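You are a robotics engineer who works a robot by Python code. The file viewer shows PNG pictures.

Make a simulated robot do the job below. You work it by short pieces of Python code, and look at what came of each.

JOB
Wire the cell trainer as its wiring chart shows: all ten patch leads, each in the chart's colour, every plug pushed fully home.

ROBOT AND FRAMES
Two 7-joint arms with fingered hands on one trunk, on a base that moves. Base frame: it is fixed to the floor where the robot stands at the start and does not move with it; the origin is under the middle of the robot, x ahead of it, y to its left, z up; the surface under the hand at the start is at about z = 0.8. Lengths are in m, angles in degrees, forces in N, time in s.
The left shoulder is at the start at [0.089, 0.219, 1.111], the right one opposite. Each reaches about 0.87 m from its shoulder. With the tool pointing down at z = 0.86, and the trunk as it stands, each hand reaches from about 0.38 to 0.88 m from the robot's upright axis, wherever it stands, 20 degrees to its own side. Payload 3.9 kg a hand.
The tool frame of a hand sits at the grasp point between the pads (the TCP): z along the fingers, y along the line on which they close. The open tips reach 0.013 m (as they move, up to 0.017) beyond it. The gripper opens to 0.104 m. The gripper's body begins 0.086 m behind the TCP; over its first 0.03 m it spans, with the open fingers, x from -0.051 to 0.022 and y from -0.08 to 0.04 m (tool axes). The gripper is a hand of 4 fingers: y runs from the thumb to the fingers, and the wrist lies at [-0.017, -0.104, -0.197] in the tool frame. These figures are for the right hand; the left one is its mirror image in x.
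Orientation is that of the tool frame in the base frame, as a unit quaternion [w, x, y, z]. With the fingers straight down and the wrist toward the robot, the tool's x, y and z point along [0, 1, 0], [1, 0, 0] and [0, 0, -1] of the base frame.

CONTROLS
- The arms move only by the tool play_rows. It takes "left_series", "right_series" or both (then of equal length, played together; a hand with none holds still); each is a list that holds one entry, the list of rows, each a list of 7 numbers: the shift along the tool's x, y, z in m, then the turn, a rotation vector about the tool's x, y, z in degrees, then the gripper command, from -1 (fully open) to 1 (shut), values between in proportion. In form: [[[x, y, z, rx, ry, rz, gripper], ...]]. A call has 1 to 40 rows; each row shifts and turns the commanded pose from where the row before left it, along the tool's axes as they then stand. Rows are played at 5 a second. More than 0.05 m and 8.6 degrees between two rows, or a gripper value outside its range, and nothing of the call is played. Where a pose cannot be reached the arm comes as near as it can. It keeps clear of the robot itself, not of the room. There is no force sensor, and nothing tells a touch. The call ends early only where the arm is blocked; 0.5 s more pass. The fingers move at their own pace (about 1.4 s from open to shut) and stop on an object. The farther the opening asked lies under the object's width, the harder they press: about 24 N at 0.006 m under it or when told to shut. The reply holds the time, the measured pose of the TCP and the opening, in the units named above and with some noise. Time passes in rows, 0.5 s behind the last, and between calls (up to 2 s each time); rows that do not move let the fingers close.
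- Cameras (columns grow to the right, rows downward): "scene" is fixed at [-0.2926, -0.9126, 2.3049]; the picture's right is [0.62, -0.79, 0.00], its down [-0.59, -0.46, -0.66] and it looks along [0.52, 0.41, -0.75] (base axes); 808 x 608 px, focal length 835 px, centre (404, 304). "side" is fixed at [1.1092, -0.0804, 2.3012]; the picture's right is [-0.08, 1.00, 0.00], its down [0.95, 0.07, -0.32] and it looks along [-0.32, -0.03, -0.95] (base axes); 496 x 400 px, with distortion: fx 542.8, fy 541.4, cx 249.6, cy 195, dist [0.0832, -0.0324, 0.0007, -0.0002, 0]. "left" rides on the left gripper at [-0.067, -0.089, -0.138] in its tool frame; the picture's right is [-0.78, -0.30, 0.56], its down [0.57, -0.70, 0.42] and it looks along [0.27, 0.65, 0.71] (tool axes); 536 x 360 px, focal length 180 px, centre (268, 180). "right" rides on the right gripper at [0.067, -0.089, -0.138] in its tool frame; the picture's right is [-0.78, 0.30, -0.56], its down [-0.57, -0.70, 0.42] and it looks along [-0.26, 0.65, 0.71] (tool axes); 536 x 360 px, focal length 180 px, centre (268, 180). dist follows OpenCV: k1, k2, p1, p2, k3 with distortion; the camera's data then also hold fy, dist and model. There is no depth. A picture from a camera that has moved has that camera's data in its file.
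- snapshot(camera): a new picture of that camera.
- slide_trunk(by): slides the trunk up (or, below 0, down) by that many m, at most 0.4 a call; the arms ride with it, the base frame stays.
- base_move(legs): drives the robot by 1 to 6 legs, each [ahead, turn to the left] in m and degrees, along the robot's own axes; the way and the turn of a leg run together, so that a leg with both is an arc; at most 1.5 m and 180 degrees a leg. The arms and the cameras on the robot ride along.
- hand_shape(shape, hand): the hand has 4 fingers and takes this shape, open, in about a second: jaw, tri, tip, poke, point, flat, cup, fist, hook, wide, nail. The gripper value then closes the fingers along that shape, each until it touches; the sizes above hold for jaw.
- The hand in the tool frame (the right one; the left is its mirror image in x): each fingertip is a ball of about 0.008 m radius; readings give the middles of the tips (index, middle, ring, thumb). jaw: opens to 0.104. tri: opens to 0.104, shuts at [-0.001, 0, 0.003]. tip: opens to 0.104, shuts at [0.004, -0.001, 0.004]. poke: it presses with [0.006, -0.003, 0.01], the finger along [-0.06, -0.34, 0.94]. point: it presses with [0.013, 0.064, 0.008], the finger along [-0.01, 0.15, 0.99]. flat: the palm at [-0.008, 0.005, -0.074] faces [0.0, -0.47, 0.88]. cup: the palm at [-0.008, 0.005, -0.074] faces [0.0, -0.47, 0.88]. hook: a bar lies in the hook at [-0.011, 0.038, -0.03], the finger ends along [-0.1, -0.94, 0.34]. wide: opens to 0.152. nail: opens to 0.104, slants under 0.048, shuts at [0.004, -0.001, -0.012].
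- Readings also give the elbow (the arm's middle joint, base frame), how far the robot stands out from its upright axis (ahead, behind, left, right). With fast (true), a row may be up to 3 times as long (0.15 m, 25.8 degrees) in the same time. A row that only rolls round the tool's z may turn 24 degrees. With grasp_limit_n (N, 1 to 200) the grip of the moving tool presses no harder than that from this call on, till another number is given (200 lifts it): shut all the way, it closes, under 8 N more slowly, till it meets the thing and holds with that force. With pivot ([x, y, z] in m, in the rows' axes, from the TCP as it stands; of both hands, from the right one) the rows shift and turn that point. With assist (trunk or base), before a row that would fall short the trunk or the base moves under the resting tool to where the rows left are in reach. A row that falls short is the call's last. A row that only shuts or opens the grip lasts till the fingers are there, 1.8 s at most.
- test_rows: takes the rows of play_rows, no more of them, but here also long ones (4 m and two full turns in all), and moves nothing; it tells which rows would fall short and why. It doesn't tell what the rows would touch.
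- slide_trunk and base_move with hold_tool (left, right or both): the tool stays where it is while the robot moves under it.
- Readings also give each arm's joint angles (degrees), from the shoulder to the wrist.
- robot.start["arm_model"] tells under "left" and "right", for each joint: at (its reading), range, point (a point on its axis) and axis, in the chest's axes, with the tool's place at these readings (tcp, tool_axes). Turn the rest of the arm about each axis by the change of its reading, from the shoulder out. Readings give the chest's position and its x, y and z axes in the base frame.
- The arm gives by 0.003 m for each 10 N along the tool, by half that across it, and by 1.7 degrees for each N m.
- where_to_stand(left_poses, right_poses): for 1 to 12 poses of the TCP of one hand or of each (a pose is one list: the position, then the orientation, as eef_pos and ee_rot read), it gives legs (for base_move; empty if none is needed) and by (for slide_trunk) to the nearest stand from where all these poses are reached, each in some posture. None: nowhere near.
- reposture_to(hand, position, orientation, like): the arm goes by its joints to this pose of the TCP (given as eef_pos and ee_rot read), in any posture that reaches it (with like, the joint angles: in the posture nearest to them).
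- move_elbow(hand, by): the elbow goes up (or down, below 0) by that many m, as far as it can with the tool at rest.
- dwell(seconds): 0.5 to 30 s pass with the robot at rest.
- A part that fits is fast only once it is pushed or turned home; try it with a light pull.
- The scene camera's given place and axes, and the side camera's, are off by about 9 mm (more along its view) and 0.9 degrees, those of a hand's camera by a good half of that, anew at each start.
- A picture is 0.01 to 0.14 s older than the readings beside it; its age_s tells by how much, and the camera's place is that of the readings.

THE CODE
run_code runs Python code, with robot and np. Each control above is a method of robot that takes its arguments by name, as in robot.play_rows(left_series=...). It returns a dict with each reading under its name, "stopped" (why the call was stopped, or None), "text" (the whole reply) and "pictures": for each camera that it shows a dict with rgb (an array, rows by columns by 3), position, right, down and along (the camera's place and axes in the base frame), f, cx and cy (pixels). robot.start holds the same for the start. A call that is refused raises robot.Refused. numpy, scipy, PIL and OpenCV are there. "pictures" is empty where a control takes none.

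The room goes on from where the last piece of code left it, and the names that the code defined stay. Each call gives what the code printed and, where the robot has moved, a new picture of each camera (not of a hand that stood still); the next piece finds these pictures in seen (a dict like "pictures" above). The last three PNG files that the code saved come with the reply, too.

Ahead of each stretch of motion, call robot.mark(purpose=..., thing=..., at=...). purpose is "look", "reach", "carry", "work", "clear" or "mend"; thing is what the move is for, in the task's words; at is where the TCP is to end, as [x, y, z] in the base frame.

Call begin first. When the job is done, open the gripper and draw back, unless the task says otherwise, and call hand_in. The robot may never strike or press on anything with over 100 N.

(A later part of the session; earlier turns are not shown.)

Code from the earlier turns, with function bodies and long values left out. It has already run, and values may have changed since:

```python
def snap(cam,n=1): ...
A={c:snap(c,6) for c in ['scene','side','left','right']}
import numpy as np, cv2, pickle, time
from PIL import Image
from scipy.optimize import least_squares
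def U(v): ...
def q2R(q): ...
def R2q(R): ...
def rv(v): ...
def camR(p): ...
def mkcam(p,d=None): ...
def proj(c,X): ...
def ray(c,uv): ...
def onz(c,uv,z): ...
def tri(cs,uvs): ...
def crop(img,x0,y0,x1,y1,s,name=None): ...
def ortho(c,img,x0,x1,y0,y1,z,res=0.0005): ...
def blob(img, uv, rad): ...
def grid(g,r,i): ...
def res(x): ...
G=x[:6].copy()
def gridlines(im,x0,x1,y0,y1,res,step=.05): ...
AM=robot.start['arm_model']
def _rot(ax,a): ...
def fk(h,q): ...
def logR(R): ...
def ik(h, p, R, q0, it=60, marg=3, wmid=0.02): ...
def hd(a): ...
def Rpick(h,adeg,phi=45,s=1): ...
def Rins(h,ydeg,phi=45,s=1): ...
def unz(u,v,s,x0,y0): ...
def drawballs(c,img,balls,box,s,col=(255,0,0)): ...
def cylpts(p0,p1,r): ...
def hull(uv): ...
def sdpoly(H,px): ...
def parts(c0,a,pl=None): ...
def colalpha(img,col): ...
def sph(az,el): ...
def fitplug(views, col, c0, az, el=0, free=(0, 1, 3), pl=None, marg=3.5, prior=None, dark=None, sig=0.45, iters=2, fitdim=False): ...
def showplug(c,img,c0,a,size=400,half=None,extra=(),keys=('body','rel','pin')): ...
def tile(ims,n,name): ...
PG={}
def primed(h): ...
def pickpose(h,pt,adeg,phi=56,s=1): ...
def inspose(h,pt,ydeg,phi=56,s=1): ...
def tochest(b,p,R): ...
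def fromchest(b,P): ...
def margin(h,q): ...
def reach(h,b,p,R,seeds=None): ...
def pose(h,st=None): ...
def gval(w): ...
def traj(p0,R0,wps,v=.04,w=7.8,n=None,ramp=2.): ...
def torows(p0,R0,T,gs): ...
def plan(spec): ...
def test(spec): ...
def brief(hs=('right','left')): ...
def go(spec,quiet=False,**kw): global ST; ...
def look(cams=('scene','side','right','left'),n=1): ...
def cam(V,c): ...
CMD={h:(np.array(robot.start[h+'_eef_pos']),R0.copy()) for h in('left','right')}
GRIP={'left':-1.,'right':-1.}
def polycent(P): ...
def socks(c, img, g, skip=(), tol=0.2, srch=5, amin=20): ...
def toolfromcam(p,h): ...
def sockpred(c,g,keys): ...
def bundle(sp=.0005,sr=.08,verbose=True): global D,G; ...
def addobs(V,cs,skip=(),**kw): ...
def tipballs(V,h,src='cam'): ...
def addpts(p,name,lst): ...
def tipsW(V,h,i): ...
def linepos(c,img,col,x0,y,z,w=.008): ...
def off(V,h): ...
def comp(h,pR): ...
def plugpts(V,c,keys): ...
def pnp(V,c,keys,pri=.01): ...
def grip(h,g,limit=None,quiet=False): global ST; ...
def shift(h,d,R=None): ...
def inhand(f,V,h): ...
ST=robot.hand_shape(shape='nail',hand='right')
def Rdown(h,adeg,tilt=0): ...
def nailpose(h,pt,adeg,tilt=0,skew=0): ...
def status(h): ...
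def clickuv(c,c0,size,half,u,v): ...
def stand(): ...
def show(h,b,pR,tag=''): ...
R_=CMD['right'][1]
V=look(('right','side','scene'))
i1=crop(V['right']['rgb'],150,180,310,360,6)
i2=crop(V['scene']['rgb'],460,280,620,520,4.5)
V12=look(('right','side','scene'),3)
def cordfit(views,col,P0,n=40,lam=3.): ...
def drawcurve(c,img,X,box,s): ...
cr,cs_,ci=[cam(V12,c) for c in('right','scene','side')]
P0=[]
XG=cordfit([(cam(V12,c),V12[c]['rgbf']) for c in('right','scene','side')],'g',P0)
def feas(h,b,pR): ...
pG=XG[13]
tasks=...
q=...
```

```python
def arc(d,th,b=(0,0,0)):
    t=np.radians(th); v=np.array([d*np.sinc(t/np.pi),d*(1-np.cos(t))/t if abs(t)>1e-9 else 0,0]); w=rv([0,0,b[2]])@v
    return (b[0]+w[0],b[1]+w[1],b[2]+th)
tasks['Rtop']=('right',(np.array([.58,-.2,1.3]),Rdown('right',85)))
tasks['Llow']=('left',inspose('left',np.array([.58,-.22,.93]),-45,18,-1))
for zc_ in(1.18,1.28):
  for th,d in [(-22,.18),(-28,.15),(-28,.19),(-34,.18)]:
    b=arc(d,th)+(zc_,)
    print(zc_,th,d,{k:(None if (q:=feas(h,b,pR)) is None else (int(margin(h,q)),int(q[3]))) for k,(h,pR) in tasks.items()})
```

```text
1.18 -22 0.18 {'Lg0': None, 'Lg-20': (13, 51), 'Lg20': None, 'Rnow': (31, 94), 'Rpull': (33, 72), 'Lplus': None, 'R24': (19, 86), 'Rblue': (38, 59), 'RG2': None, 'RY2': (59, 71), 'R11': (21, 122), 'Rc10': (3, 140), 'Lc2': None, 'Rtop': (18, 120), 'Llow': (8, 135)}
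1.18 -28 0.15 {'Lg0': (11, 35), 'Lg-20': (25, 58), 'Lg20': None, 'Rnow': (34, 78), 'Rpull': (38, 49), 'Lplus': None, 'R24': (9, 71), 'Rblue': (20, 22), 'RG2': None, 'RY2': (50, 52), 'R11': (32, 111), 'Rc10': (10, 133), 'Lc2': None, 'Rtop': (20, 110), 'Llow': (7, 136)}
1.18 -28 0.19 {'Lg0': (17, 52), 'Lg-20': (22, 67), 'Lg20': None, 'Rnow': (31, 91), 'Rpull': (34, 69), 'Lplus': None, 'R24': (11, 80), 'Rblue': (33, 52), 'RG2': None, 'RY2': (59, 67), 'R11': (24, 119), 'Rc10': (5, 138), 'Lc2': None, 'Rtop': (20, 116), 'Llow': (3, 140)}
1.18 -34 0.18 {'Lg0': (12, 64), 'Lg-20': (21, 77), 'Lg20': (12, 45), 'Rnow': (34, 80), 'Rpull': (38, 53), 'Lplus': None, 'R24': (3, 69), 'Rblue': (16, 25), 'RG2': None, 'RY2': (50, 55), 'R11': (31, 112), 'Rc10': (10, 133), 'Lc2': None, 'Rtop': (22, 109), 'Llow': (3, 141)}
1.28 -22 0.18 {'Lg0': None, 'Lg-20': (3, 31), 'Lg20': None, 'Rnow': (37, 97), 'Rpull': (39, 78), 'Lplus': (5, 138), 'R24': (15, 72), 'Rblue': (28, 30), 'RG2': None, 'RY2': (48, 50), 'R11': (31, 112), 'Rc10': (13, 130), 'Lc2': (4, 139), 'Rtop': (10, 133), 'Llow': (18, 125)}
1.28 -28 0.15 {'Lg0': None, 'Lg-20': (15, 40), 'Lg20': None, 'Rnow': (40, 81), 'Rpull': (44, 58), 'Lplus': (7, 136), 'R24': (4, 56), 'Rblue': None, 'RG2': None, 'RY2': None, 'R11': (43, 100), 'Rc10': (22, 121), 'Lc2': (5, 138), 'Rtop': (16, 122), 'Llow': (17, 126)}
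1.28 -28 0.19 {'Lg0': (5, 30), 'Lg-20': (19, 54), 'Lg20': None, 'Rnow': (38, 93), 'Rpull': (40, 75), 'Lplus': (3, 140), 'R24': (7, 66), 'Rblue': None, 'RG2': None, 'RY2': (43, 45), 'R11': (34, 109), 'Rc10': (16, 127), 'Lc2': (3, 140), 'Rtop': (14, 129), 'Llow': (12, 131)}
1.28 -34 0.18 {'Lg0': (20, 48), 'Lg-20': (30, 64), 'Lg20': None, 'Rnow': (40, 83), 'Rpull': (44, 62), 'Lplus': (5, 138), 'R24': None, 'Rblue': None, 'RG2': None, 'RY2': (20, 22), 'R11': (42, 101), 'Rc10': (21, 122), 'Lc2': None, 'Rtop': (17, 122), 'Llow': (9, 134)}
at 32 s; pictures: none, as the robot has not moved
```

```python
cA=[cam(A,'scene'),cam(A,'side')]
CH=[tri(cA,[unz(*a,3.5,190,140),unz(*b,3,0,80)])[0] for a,b in[((673,52),(1010,658)),((1140,372),(470,535))]]
CH+=[onz(cA[0],unz(*a,3.5,190,140),.799) for a in[(524,436),(945,768)]]; print(np.array(CH))
robot.mark(purpose='mend',thing='green patch lead caught in the red one',at=[float(x) for x in pG])
ST=robot.hand_shape(shape='tip',hand='left'); GRIP['left']=-1.
sp={'left':dict(wps=[(np.array([.51,-.01,.975]),Rins('left',10,0,-1))],g=gval(.035),gr=(0,1e-3))}
test(sp); r=go(sp)
VL=look(('left',),2); addobs(VL,['left'],tol=.3,srch=6)
def resync(hs=('left','right')):
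    for h in hs: CMD[h]=pose(h)
ST=robot.base_move(legs=[[.18,-28]],hold_tool='right'); print(ST['text']); resync(['left'])
V=look(n=2)
```

```text
[[ 0.9271  0.0872  1.0626]
 [ 0.8643 -0.3281  1.0607]
 [ 0.7777  0.1079  0.799 ]
 [ 0.7182 -0.3043  0.799 ]]
7 rows: every row is in reach
left fingertips at the last pose, as now bent (base frame): [[0.569, -0.011, 0.972], [0.505, 0.001, 1.02], [0.498, 0.019, 1.025], [0.451, -0.02, 0.974]]
7 rows
left pos [ 0.5092 -0.0103  0.9756] err mm [-0.8 -0.3  0.6] deg [ 0.18 -0.15 -0.18] w 0.0337 q [80.0, 44.5, -66.2, 124.5, 55.2, -102.5, 100.0] el [0.36 0.33 1.11]
   tips [[-0.009, 0.02, 0.0029], [0.0111, -0.0036, -0.0457], [0.0304, -0.0073, -0.0539], [-0.0003, -0.0238, 0.0019]]
clock 34.4 chest [0.0002, -0.0003, 1.0976] base [0.0016, -0.0015, -0.2]
left 16 area 0.97 off [0.68 0.02]
clock: 39.4
left_eef_pos: [0.6199, -0.2956, 0.9754]
left_ee_rot: [-0.001, 0.812, 0.584, 0.001]
left_width: 0.0357
left_shape: tip
left_fingertips: [[-0.0082, 0.0244, 0.0042], [0.0111, -0.0036, -0.0457], [0.0304, -0.0073, -0.0539], [0.0003, -0.0261, 0.0029]]
left_joint angles: [80.1, 44.8, -66.3, 124.7, 55.5, -102.1, 100.2]
left_elbow: [0.6483, 0.0785, 1.1132]
right_eef_pos: [0.7366, -0.4945, 1.119]
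right_ee_rot: [0.0, 0.845, 0.535, 0.002]
right_width: 0.0028
right_shape: nail
right_fingertips: [[0.0075, 0.0072, -0.0115], [-0.0115, -0.0021, -0.0571], [-0.0304, -0.0037, -0.0639], [0.0015, -0.0141, -0.0112]]
right_joint angles: [78.0, 37.2, -33.4, 79.3, 49.9, -96.5, 38.2]
right_elbow: [0.3536, -0.4872, 1.1078]
trunk travel left (down, up): [-0.551, 0.389]
robot x, y, heading: [0.1775, -0.0429, -28.4]
stands out: [0.758, 0.238, 0.393, 0.388]
chest position: [0.1766, -0.0435, 1.0978]
chest axes: [[0.8796, -0.4757, -0.0003], [0.4757, 0.8796, 0.0001], [0.0002, -0.0003, 1.0]]
at 40 s; pictures: scene, right, left, side
```

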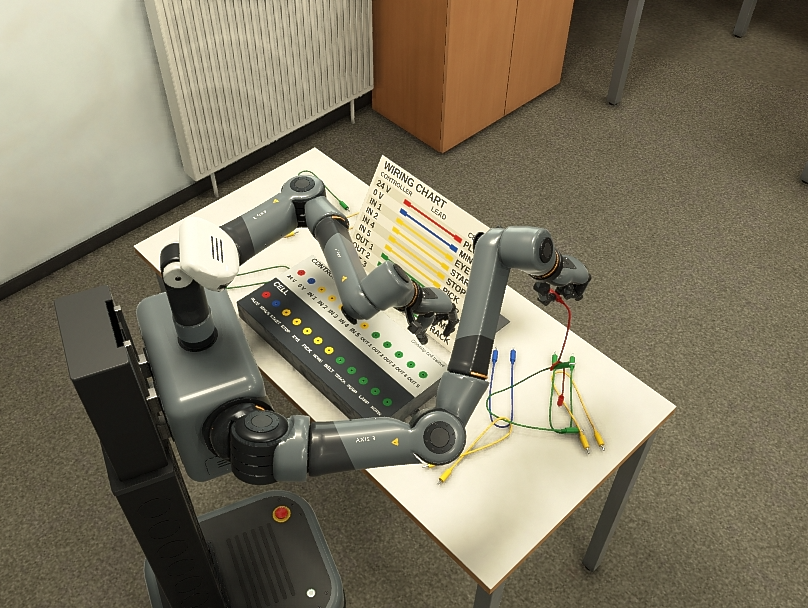

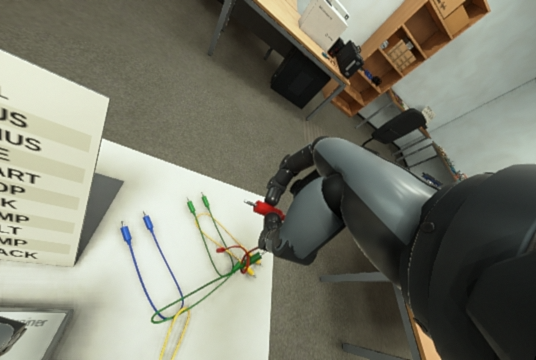

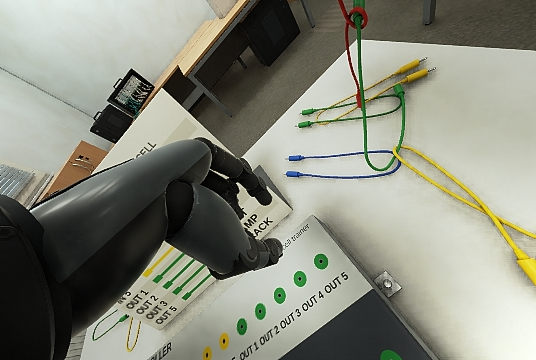

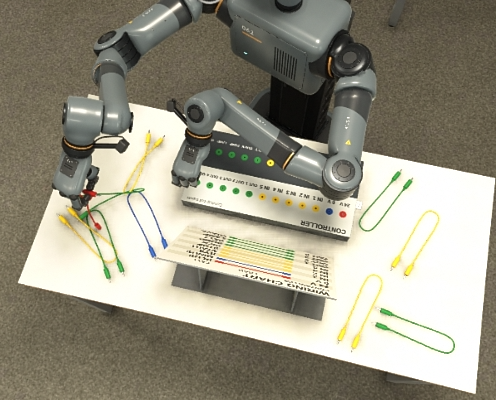

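```python
V13=V; CMD['right']=pose('right')
addobs(V,['left'],tol=.3,srch=5); bundle()
XG2=cordfit([(cam(V,c),V[c]['rgbf']) for c in('left','right','scene','side')],'g',XG[[6,10,14,18,21,24,28]],n=30)
print(XG2[::2])
Image.fromarray(np.hstack([drawcurve(cam(V,'left'),V['left']['rgb'],XG2,(290,0,450,190),5),drawcurve(cam(V,'scene'),V['scene']['rgb'],XG2,(450,310,620,500),5)])).save('a.png')
pG=XG2[np.argmin(np.abs(XG2[:15,2]-.895))]; print(pG)
OFF={h:off(V,h) for h in CMD}; print(OFF['left'][0],OFF['right'][0])
pR=inspose('left',pG,-5,5,-1)
pre=inspose('left',pG-hd(-65)*.05+[0,0,.012],-5,5,-1)
sp={'left':dict(wps=[comp('left',pre),comp('left',pR)+(.02,)],v=.035)}
test(sp)
```

```text
left 6 area 0.95 off [1.02 0.32]
G [ 0.5783 -0.0722  0.8528 -0.1512  0.038   0.1051] sd mm [0.55 0.41 0.87] rms 0.42
scene [-0.94  2.22  3.01] [ 0.575  0.469 -0.228] sd [2.95 2.78 2.38]
side [-0.48 -1.88  3.71] [-0.034 -0.597  0.176] sd [3.81 4.12 1.82]
left [ 3.37 -3.09  6.32] [ 0.44  -0.074  0.057] sd [0.6  0.51 0.74]
right [ 0.58  0.32 -8.18] [-0.362 -0.195 -0.323] sd [0.51 0.54 0.85]
   left 20 [-0.47 -0.11 -0.06] [ 0.021 -0.045 -0.01 ]
   right 22 [ 0.2  -0.18 -0.21] [-0.036  0.004  0.027]
   right 6 [-0.    0.16 -0.25] [-0.014 -0.086 -0.045]
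   right 7 [-0.18  0.02  0.54] [0.036 0.053 0.   ]
   left 16 [ 0.22 -0.13  0.16] [-0.002 -0.006  0.011]
   left 6 [ 0.22  0.19 -0.05] [-0.003  0.048  0.002]
[[ 0.6812 -0.5047  0.9546]
 [ 0.6771 -0.4972  0.9422]
 [ 0.6722 -0.4895  0.9298]
 [ 0.6666 -0.4812  0.9176]
 [ 0.6606 -0.4721  0.9056]
 [ 0.6542 -0.462   0.894 ]
 [ 0.6475 -0.4506  0.8828]
 [ 0.6406 -0.4396  0.8716]
 [ 0.633  -0.4334  0.8593]
 [ 0.6255 -0.435   0.846 ]
 [ 0.6218 -0.4438  0.8351]
 [ 0.6228 -0.4579  0.8279]
 [ 0.627  -0.4747  0.8238]
 [ 0.6327 -0.4918  0.822 ]
 [ 0.6381 -0.5066  0.8216]]
[ 0.6542 -0.462   0.894 ]
[0.0012 0.0008 0.0001] [-0.0011  0.0018  0.0003]
8 rows: every row is in reach
left fingertips at the last pose, as now bent (base frame): [[0.679, -0.462, 0.895], [0.647, -0.443, 0.942], [0.639, -0.424, 0.948], [0.628, -0.463, 0.894]]
at 41 s; pictures: scene, side, a.png
```

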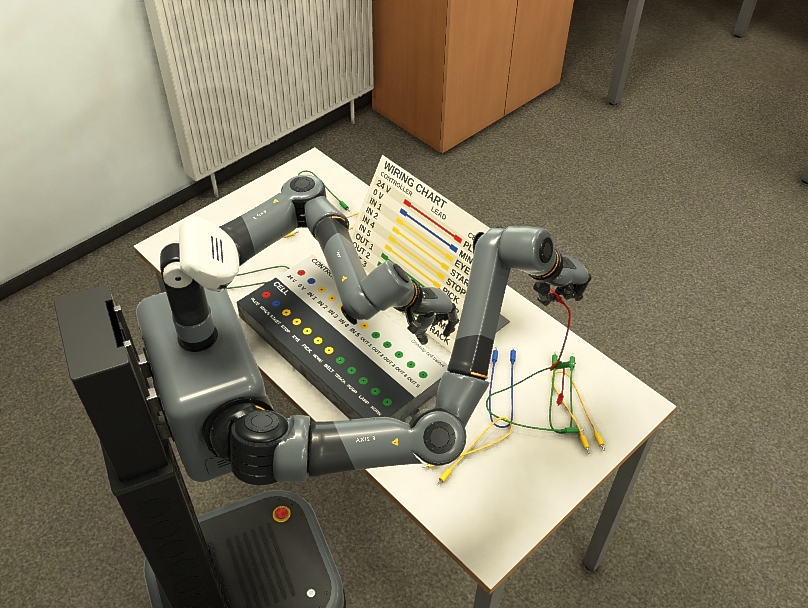

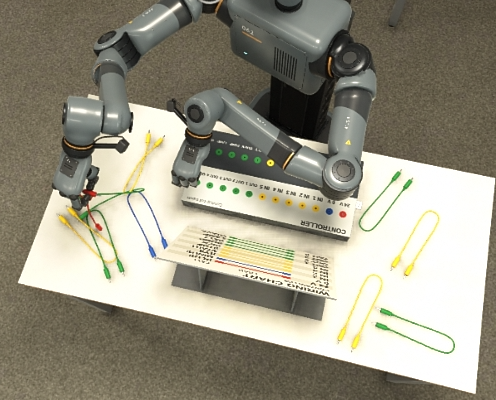

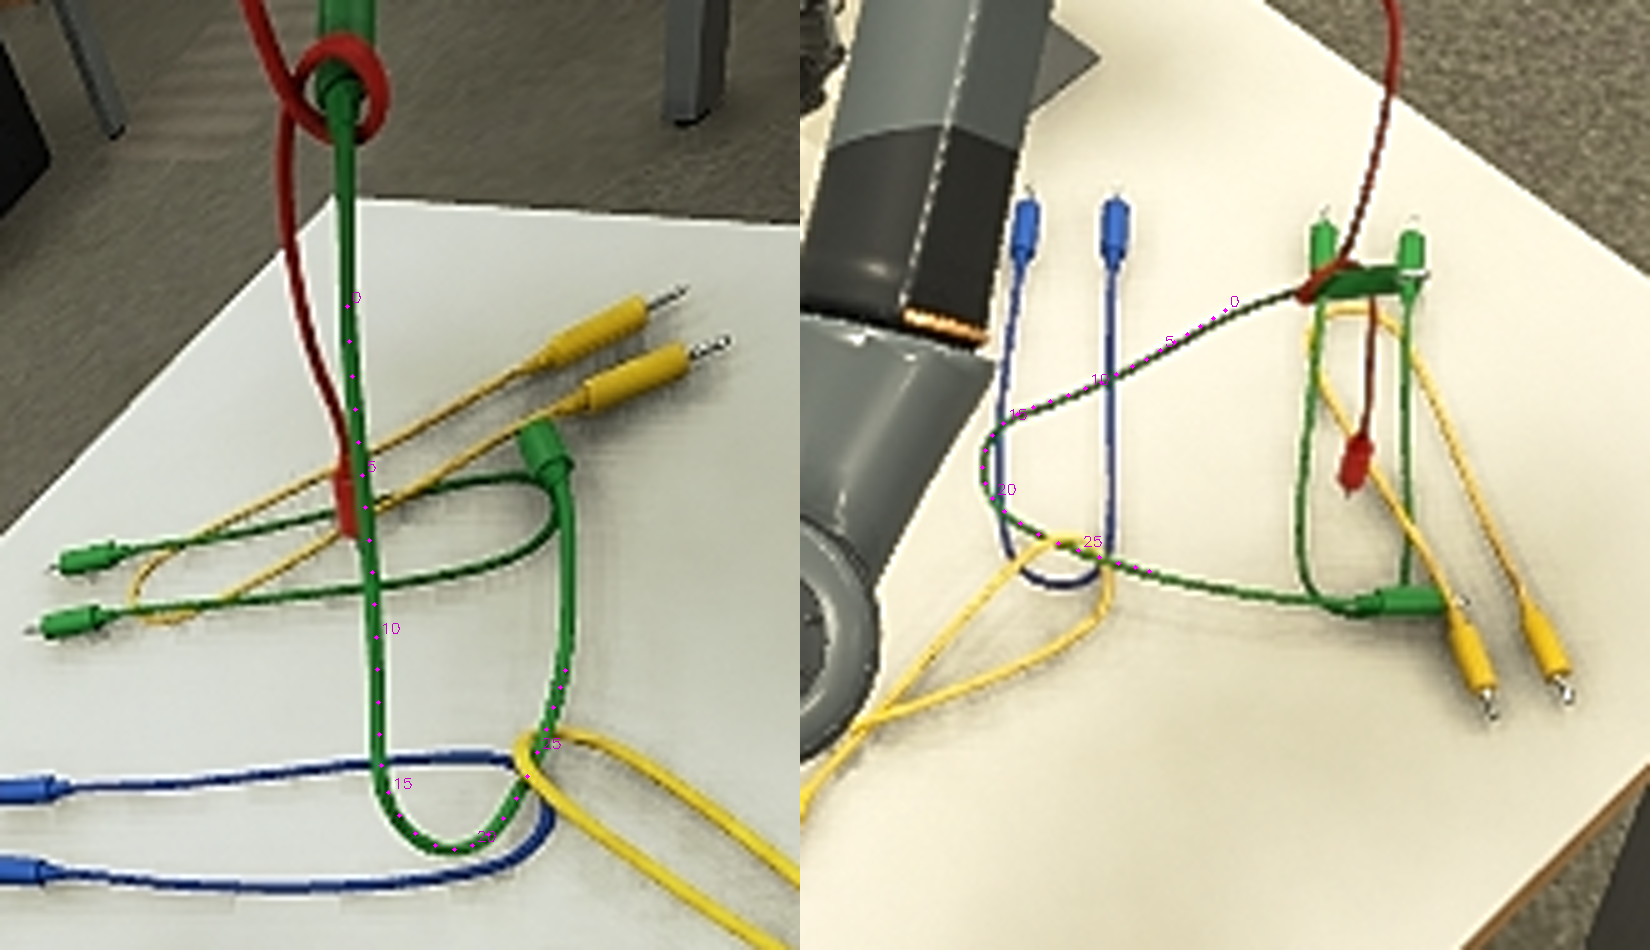

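```python
r=go(sp)
V=look(n=1)
XG3=cordfit([(cam(V,c),V[c]['rgbf']) for c in('left','right','side')],'g',XG2[[0,4,8,12,15,18,22]],n=30)
def near(X,P_):
    from scipy.interpolate import CubicSpline
    Y=CubicSpline(np.arange(len(X)),X)(np.linspace(0,len(X)-1,600)); return Y[np.argmin(np.linalg.norm(Y-P_,axis=1))]
p,R=toolfromcam(V['left'],'left'); tb=tipballs(V,'left'); mid=(tb[0][0]+tb[1][0])/2; q=near(XG3,mid); print('cord rel mid (tool)',(R.T@(q-mid)*1e3).round(1),((p-CMD['left'][0])*1e3).round(1))
tile([showplug(cam(V,c),V[c]['rgb'],mid,None,600,half=hh,extra=[(b[0],.007) for b in tb]+[(q,0)]) for c,hh in(('left',60),('right',45),('side',30))],3,'a.png')
```

```text
8 rows
left pos [ 0.6541 -0.457   0.8974] err mm [1.2 1.5 0.2] deg [ 0.24 -0.    0.08] w 0.0357 q [88.2, 7.6, -78.7, 70.7, 51.9, -98.4, 120.3] el [ 0.57 -0.1   1.1 ]
   tips [[-0.0082, 0.0244, 0.0042], [0.0111, -0.0036, -0.0457], [0.0304, -0.0073, -0.0539], [0.0003, -0.0261, 0.0029]]
clock 42.6 chest [0.1762, -0.045, 1.1009] base [0.1775, -0.0429, -28.4]
cord rel mid (tool) [-0.2  1.4  2.1] [0.7 0.6 0.5]
at 43 s; pictures: scene, left, side, a.png
```

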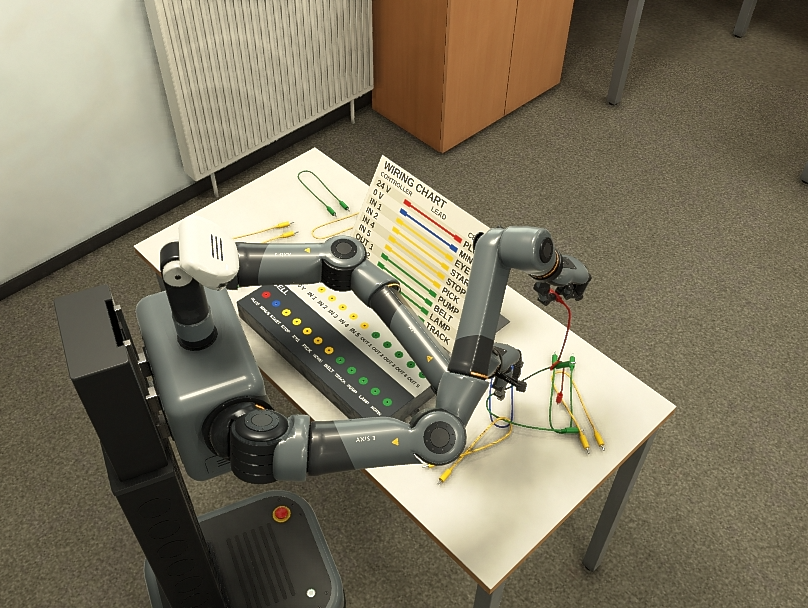

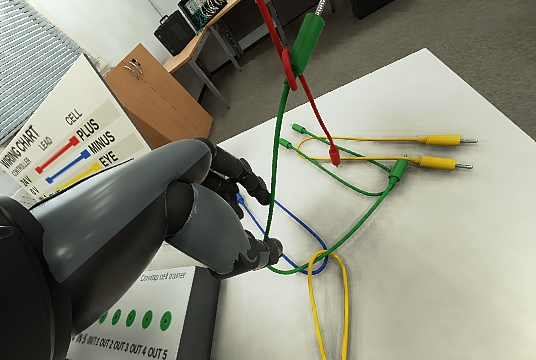

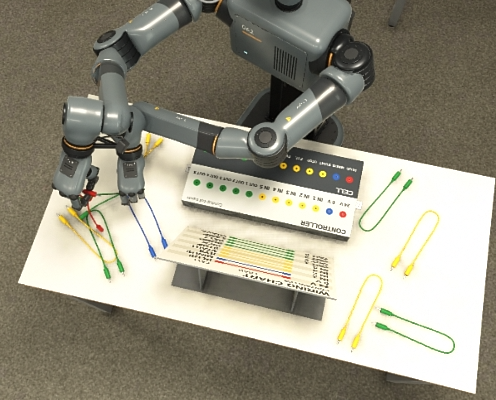

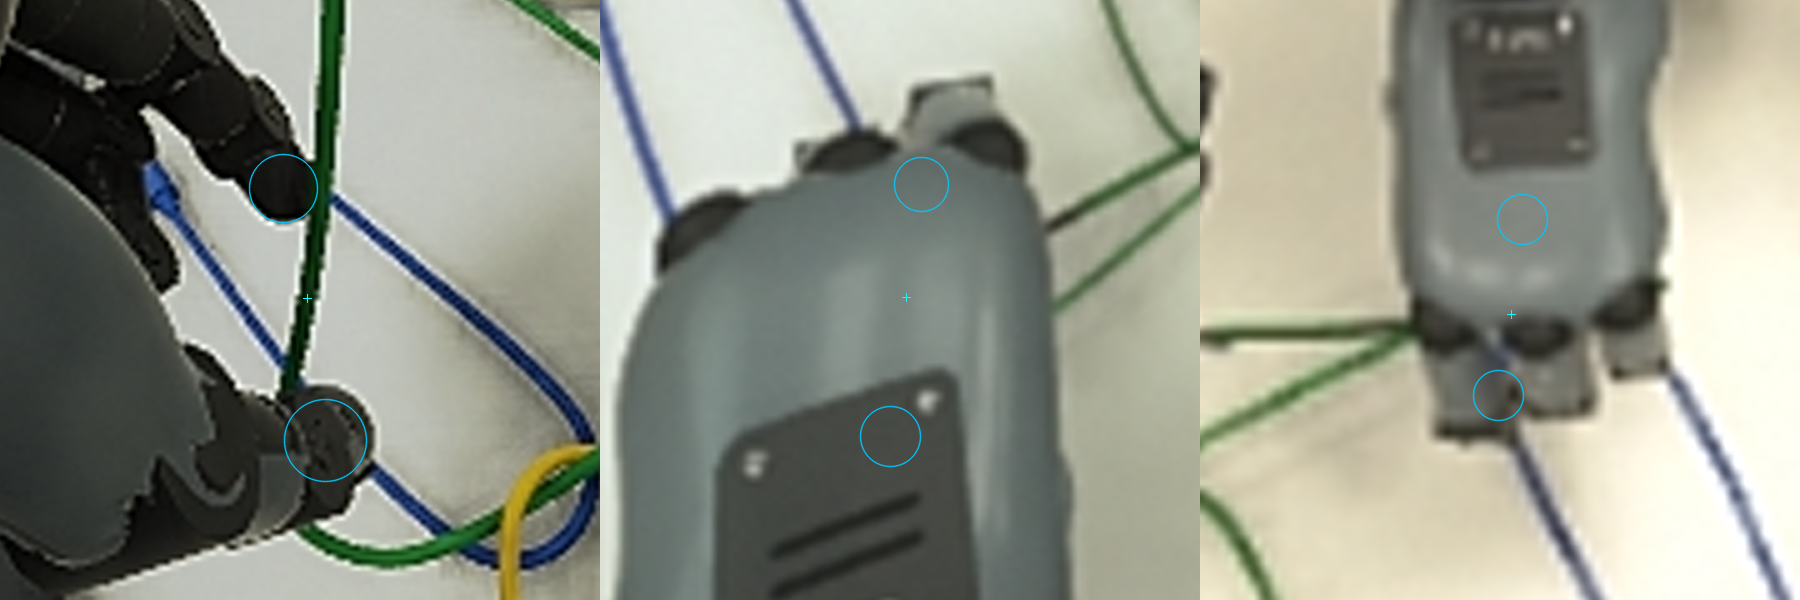

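```python
r=go({'left':dict(T=[shift('left',CMD['left'][1]@np.array([0,.001,.003]))])},quiet=True)
grip('left',1,12)
R_=CMD['right'][1]
sp={'right':dict(wps=[(np.array([.745,-.55,1.19]),R_)],v=.02),'left':dict(wps=[shift('left',[-.015,.02,-.01])])}
r=go(sp)
V=look(n=1)
```

```text
left pos [ 0.6556 -0.4564  0.8949] err mm [1.6 2.2 0.7] deg [ 0.08 -0.02  0.07] w 0.0 q [87.9, 7.6, -78.8, 70.7, 51.7, -98.1, 120.4] el [ 0.57 -0.09  1.09]
   tips [[-0.0064, 0.0056, 0.0053], [0.0111, -0.0036, -0.0457], [0.0304, -0.0073, -0.0539], [0.0004, -0.0099, 0.0038]]
clock 45.4 chest [0.1762, -0.045, 1.1009] base [0.1775, -0.0429, -28.4]
6 rows
right pos [ 0.7473 -0.5503  1.1899] err mm [ 2.3 -0.3 -0.1] deg [0.04 0.16 0.  ] w 0.0 q [92.7, 35.4, -34.2, 54.8, 52.9, -93.9, 25.0] el [ 0.37 -0.46  1.17]
   tips [[0.0074, 0.0032, -0.0134], [-0.0115, -0.0042, -0.0514], [-0.0302, -0.0073, -0.06], [0.0, -0.0101, -0.0129]]
left pos [ 0.6381 -0.437   0.8851] err mm [-0.9  1.6  0.9] deg [ 0.24 -0.01 -0.08] w 0.0 q [87.4, 11.8, -80.2, 79.8, 53.1, -100.2, 125.1] el [ 0.59 -0.08  1.09]
   tips [[-0.0071, 0.0053, 0.0045], [0.0113, -0.0021, -0.0569], [0.0303, -0.0041, -0.0641], [0.0004, -0.008, 0.0032]]
clock 47.2 chest [0.1773, -0.0435, 1.0954] base [0.1775, -0.0429, -28.4]
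at 48 s; pictures: scene, right, left, side
```

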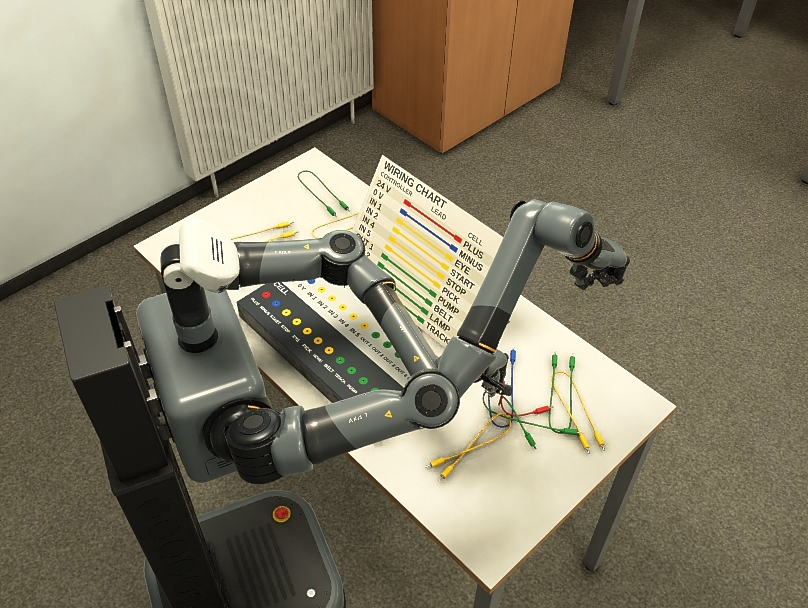

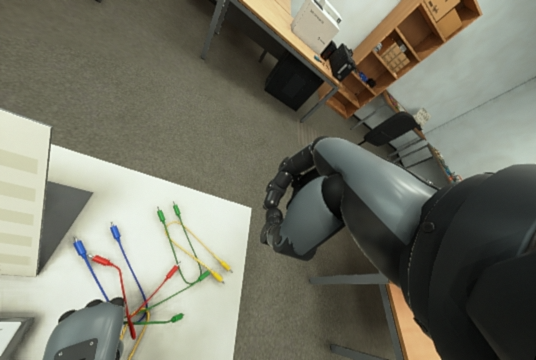

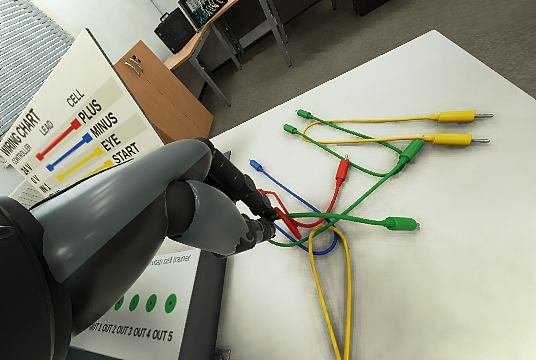

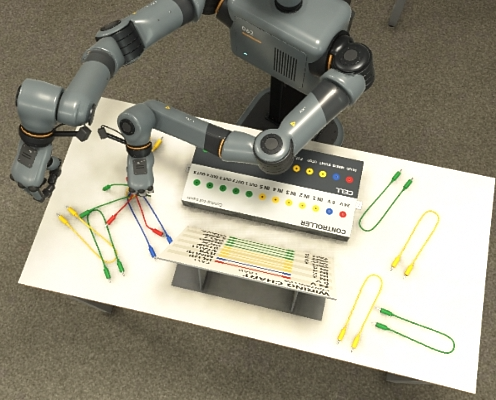

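```python
V14=look(n=3); V=V14
crop(V['left']['rgb'],220,130,440,290,6.5,'a.png')
i1=crop(V['right']['rgb'],60,220,230,360,6); i2=crop(V['scene']['rgb'],460,340,590,480,6); i3=crop(V['side']['rgb'],70,140,190,280,6)
Image.fromarray(i1).save('b.png'); Image.fromarray(np.hstack([i2,i3])).save('c.png')
```

```text
at 50 s; pictures: a.png, b.png, c.png
```

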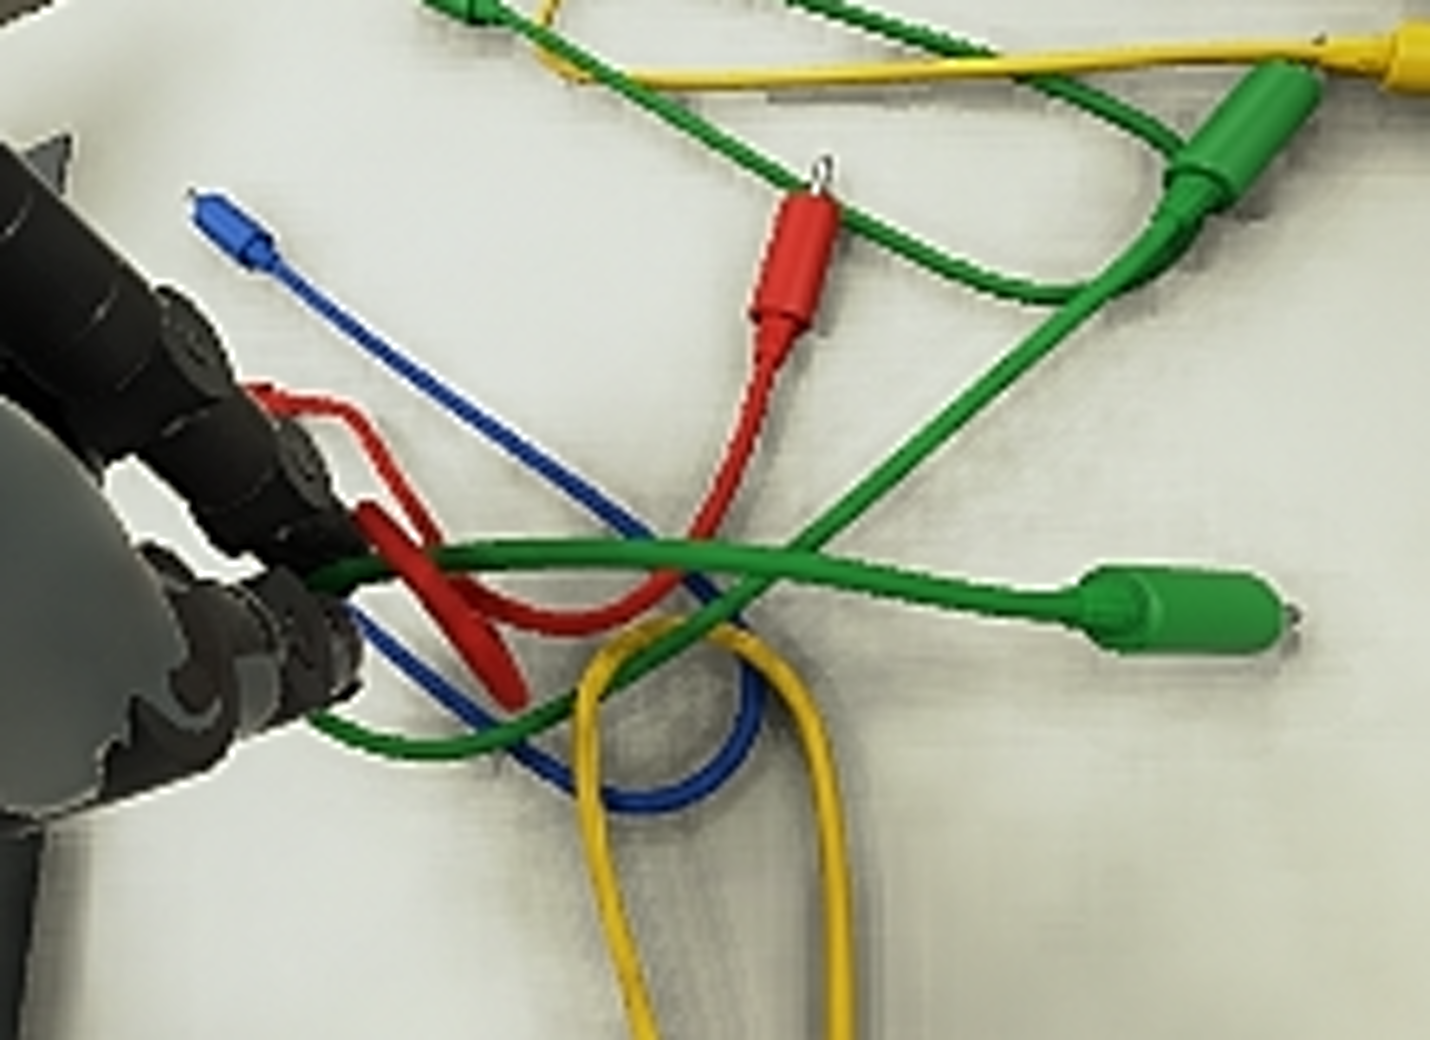

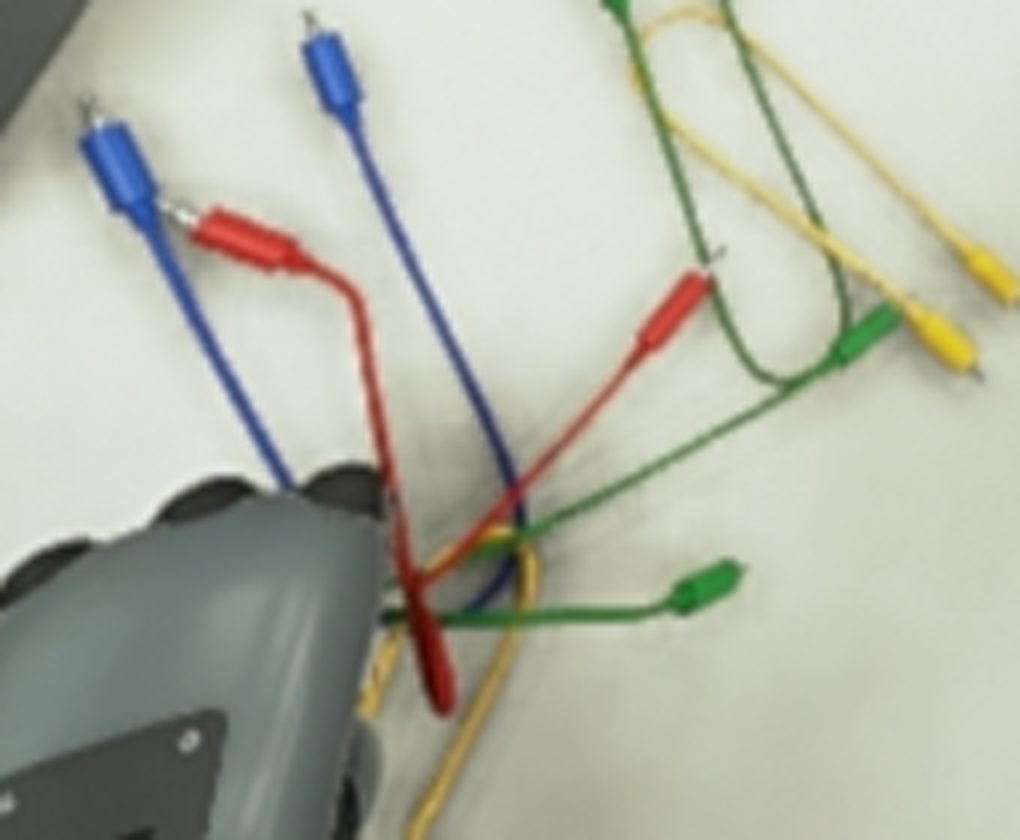

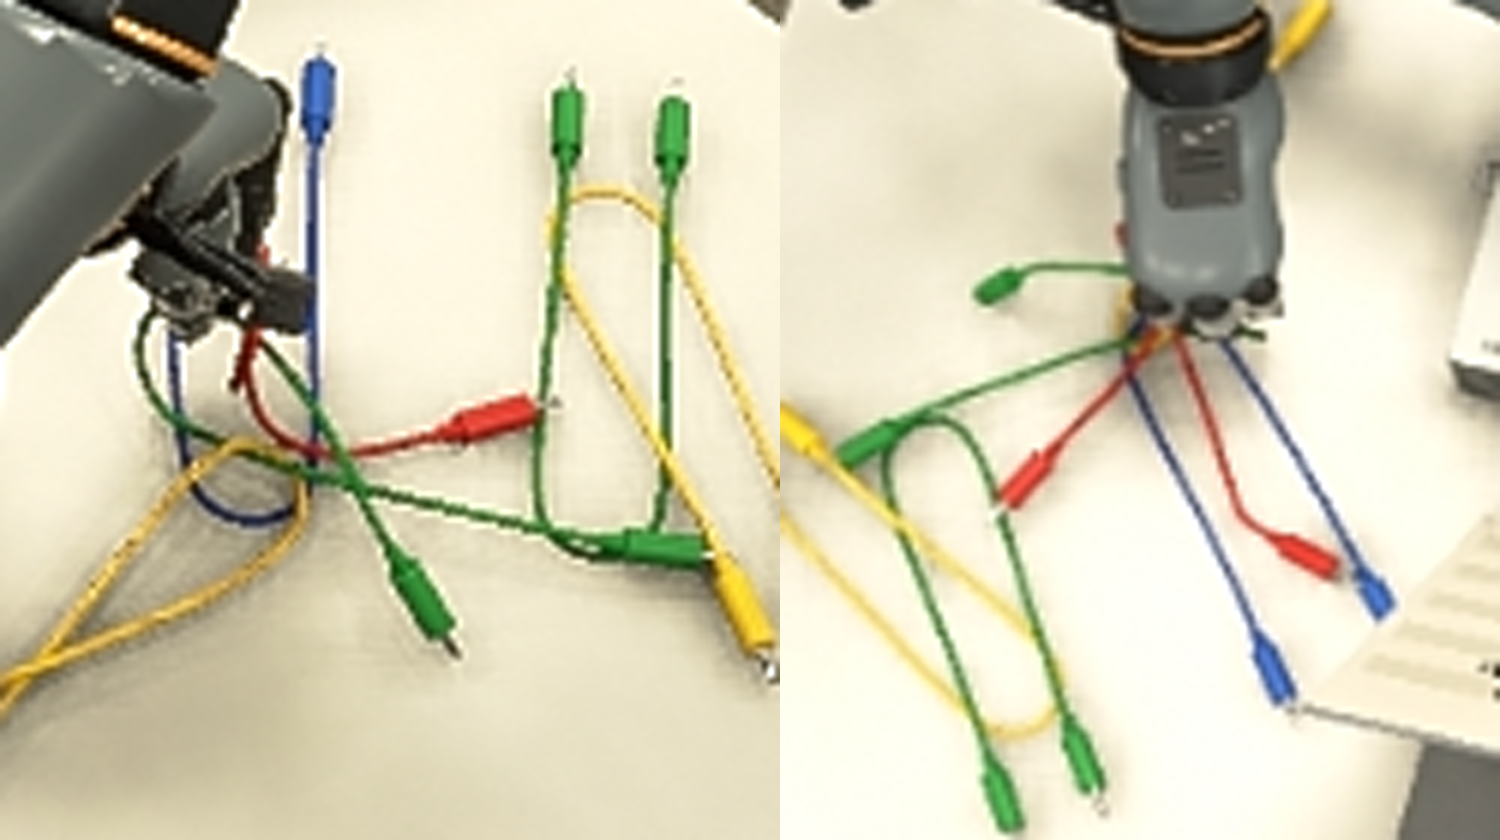

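```python
robot.mark(purpose='mend',thing='green patch lead, out of the red and yellow loops',at=[.60,-.30,.93])
RL=CMD['left'][1]
r=go({'left':dict(wps=[(np.array([.622,-.355,.895]),RL)],v=.02)})
V=look(n=1)
crop(V['left']['rgb'],230,100,450,290,5,'a.png')
i1=crop(V['right']['rgb'],40,220,230,360,6); i3=crop(V['side']['rgb'],70,120,200,260,6)
Image.fromarray(np.hstack([i1,i3])).save('b.png')
```

```text
6 rows
left pos [ 0.6209 -0.3549  0.8956] err mm [-1.1  0.1  0.6] deg [0.15 0.07 0.07] w 0.0 q [87.6, 28.0, -82.7, 106.0, 57.5, -103.8, 135.2] el [ 0.63 -0.01  1.12]
   tips [[-0.0071, 0.0053, 0.0045], [0.0113, -0.0021, -0.0569], [0.0303, -0.0041, -0.0641], [0.0001, -0.0077, 0.0028]]
clock 52.1 chest [0.1767, -0.0446, 1.0987] base [0.1775, -0.0429, -28.4]
at 52 s; pictures: scene, left, side, a.png, b.png
```

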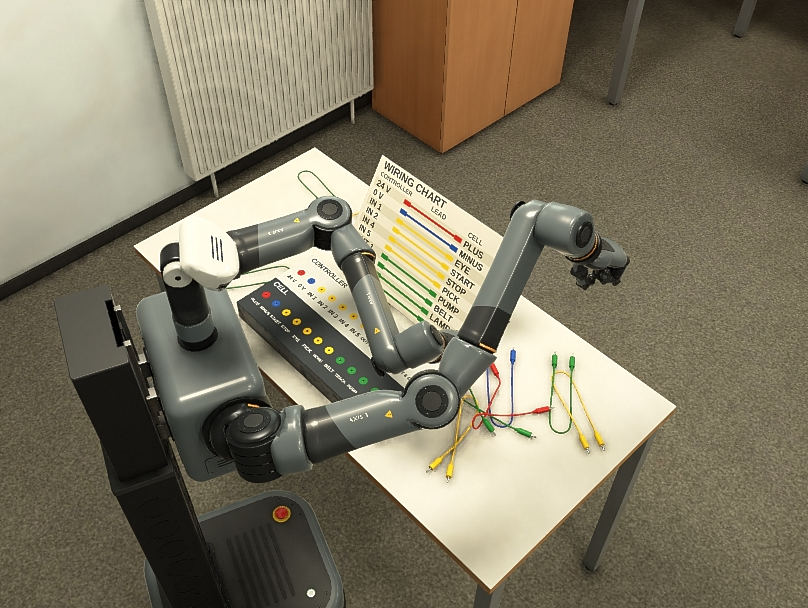

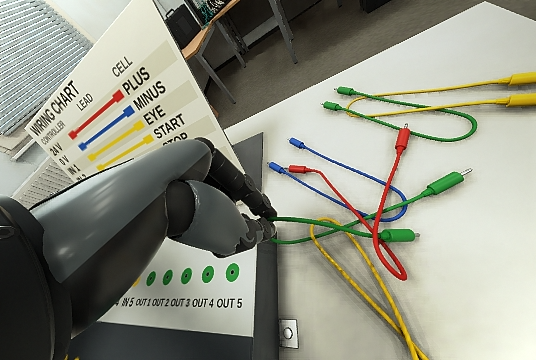

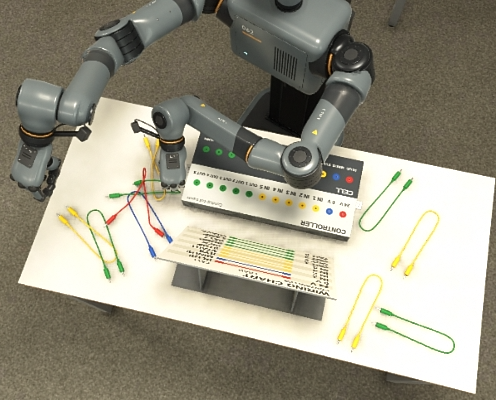

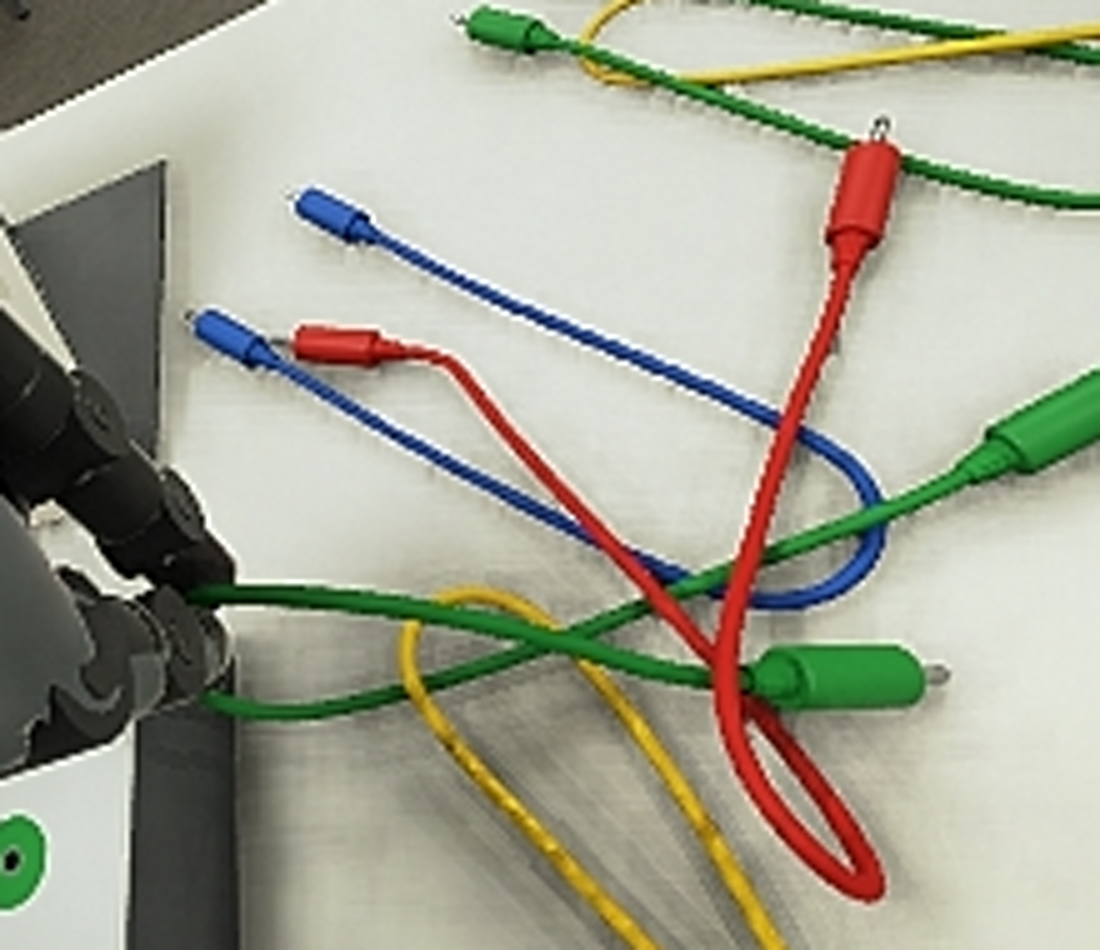

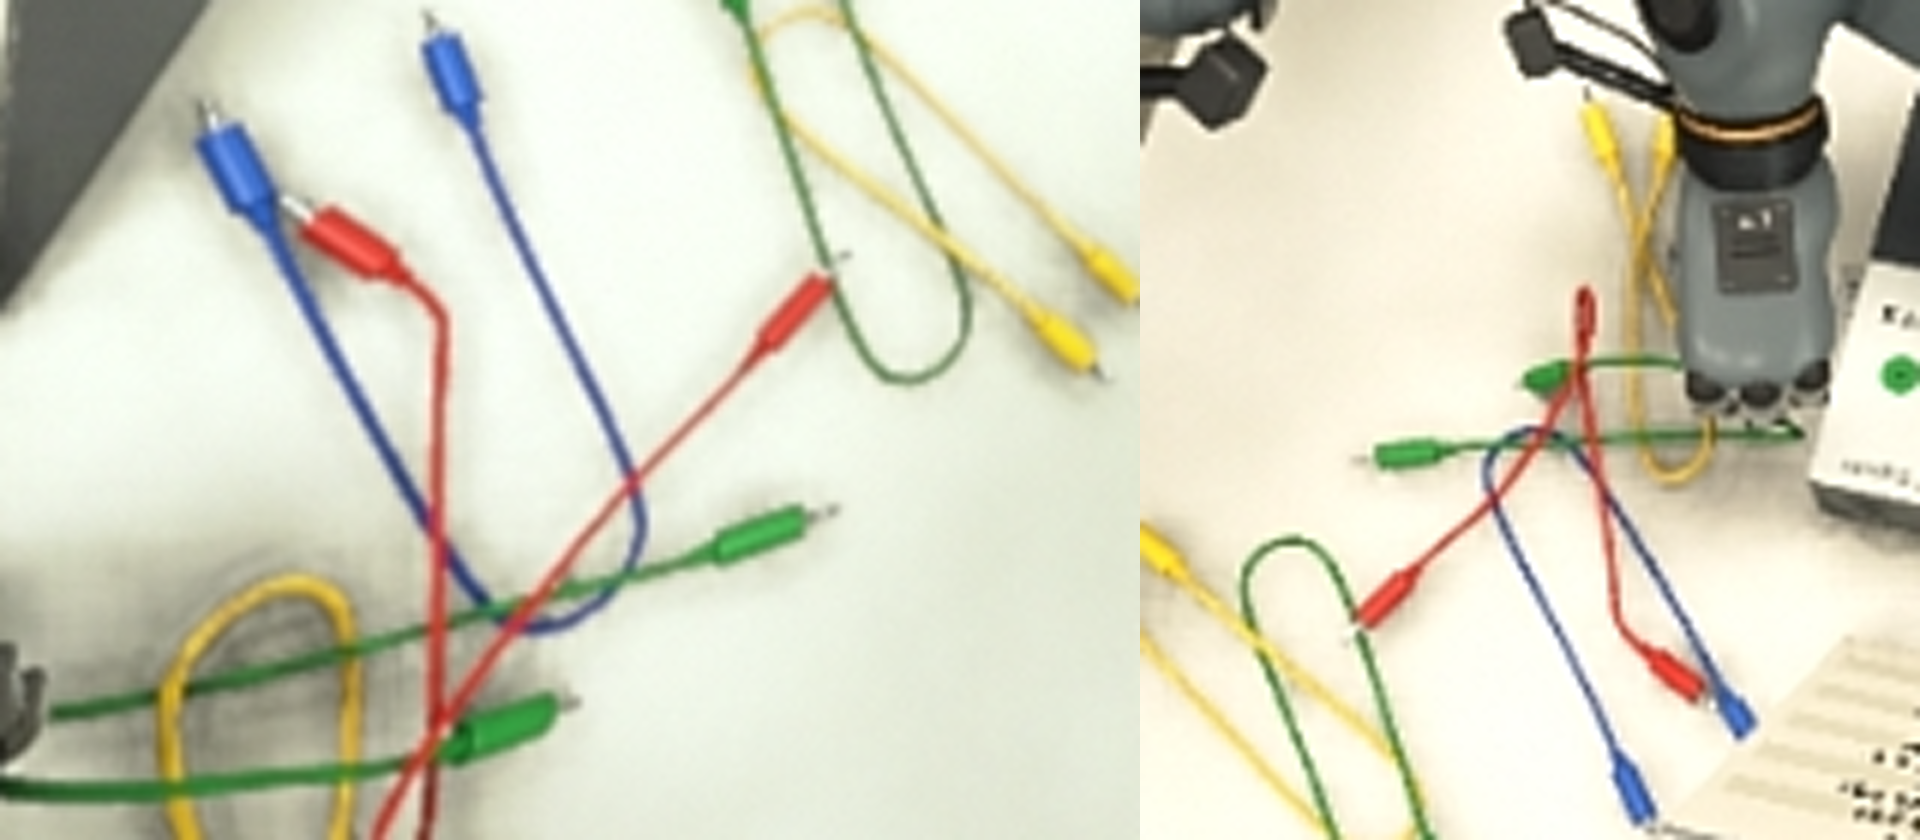

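```python
V15=V
cl,cr,ci,cs_=[cam(V,c) for c in('left','right','side','scene')]
L=lambda u,v:unz(u,v,5,230,100); Rr=lambda u,v:unz(u,v,6,40,220); Si=lambda u,v:unz(u-1140,v,6,70,120)
for nm,a,b,c in [('G1a',(858,676),(510,720),(1545,378)),('G1b',(1075,405),(762,532),(1403,455)),('R2',(862,190),(792,310),(1385,600)),('R1',(335,343),(348,240),(1675,675))]:
    print(nm,tri([cl,cr,ci],[L(*a),Rr(*b),Si(*c)]))
Xe=tri([cl,ci],[L(872,888),Si(1585,292)]); print('loop end',Xe)
Xo=tri([cl,cr],[L(728,680),Rr(432,745)]); print('over',Xo)
Xy=tri([cl,cr,ci],[L(465,595),Rr(290,582),Si(1668,478)]); print('yU',Xy)
crop(V['scene']['rgb'],420,350,570,500,7,'a.png')
```

```text
G1a (array([ 0.5995, -0.4644,  0.8128]), [array([ 0.34, -0.05]), array([-0.76, -0.37]), array([-0.19,  0.06])])
G1b (array([ 0.6408, -0.528 ,  0.8062]), [array([0.4 , 0.01]), array([-1.04, -0.82]), array([-0.06, -0.19])])
R2 (array([ 0.7134, -0.5259,  0.8064]), [array([0.22, 0.07]), array([-0.71, -0.58]), array([-0.43, -0.3 ])])
R1 (array([ 0.7398, -0.3835,  0.8057]), [array([ 0.82, -0.23]), array([-0.9 , -0.45]), array([-0.16, -0.21])])
loop end (array([ 0.5629, -0.4456,  0.8375]), [array([-0.07,  0.06]), array([-0.33,  0.07])])
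over (array([ 0.6014, -0.4427,  0.8277]), [array([ 1.52, -0.43]), array([-2.69, -1.2 ])])
yU (array([ 0.6434, -0.3977,  0.808 ]), [array([ 1.38, -0.68]), array([-1.51, -0.41]), array([ 0.43, -0.17])])
at 52 s; pictures: a.png
```

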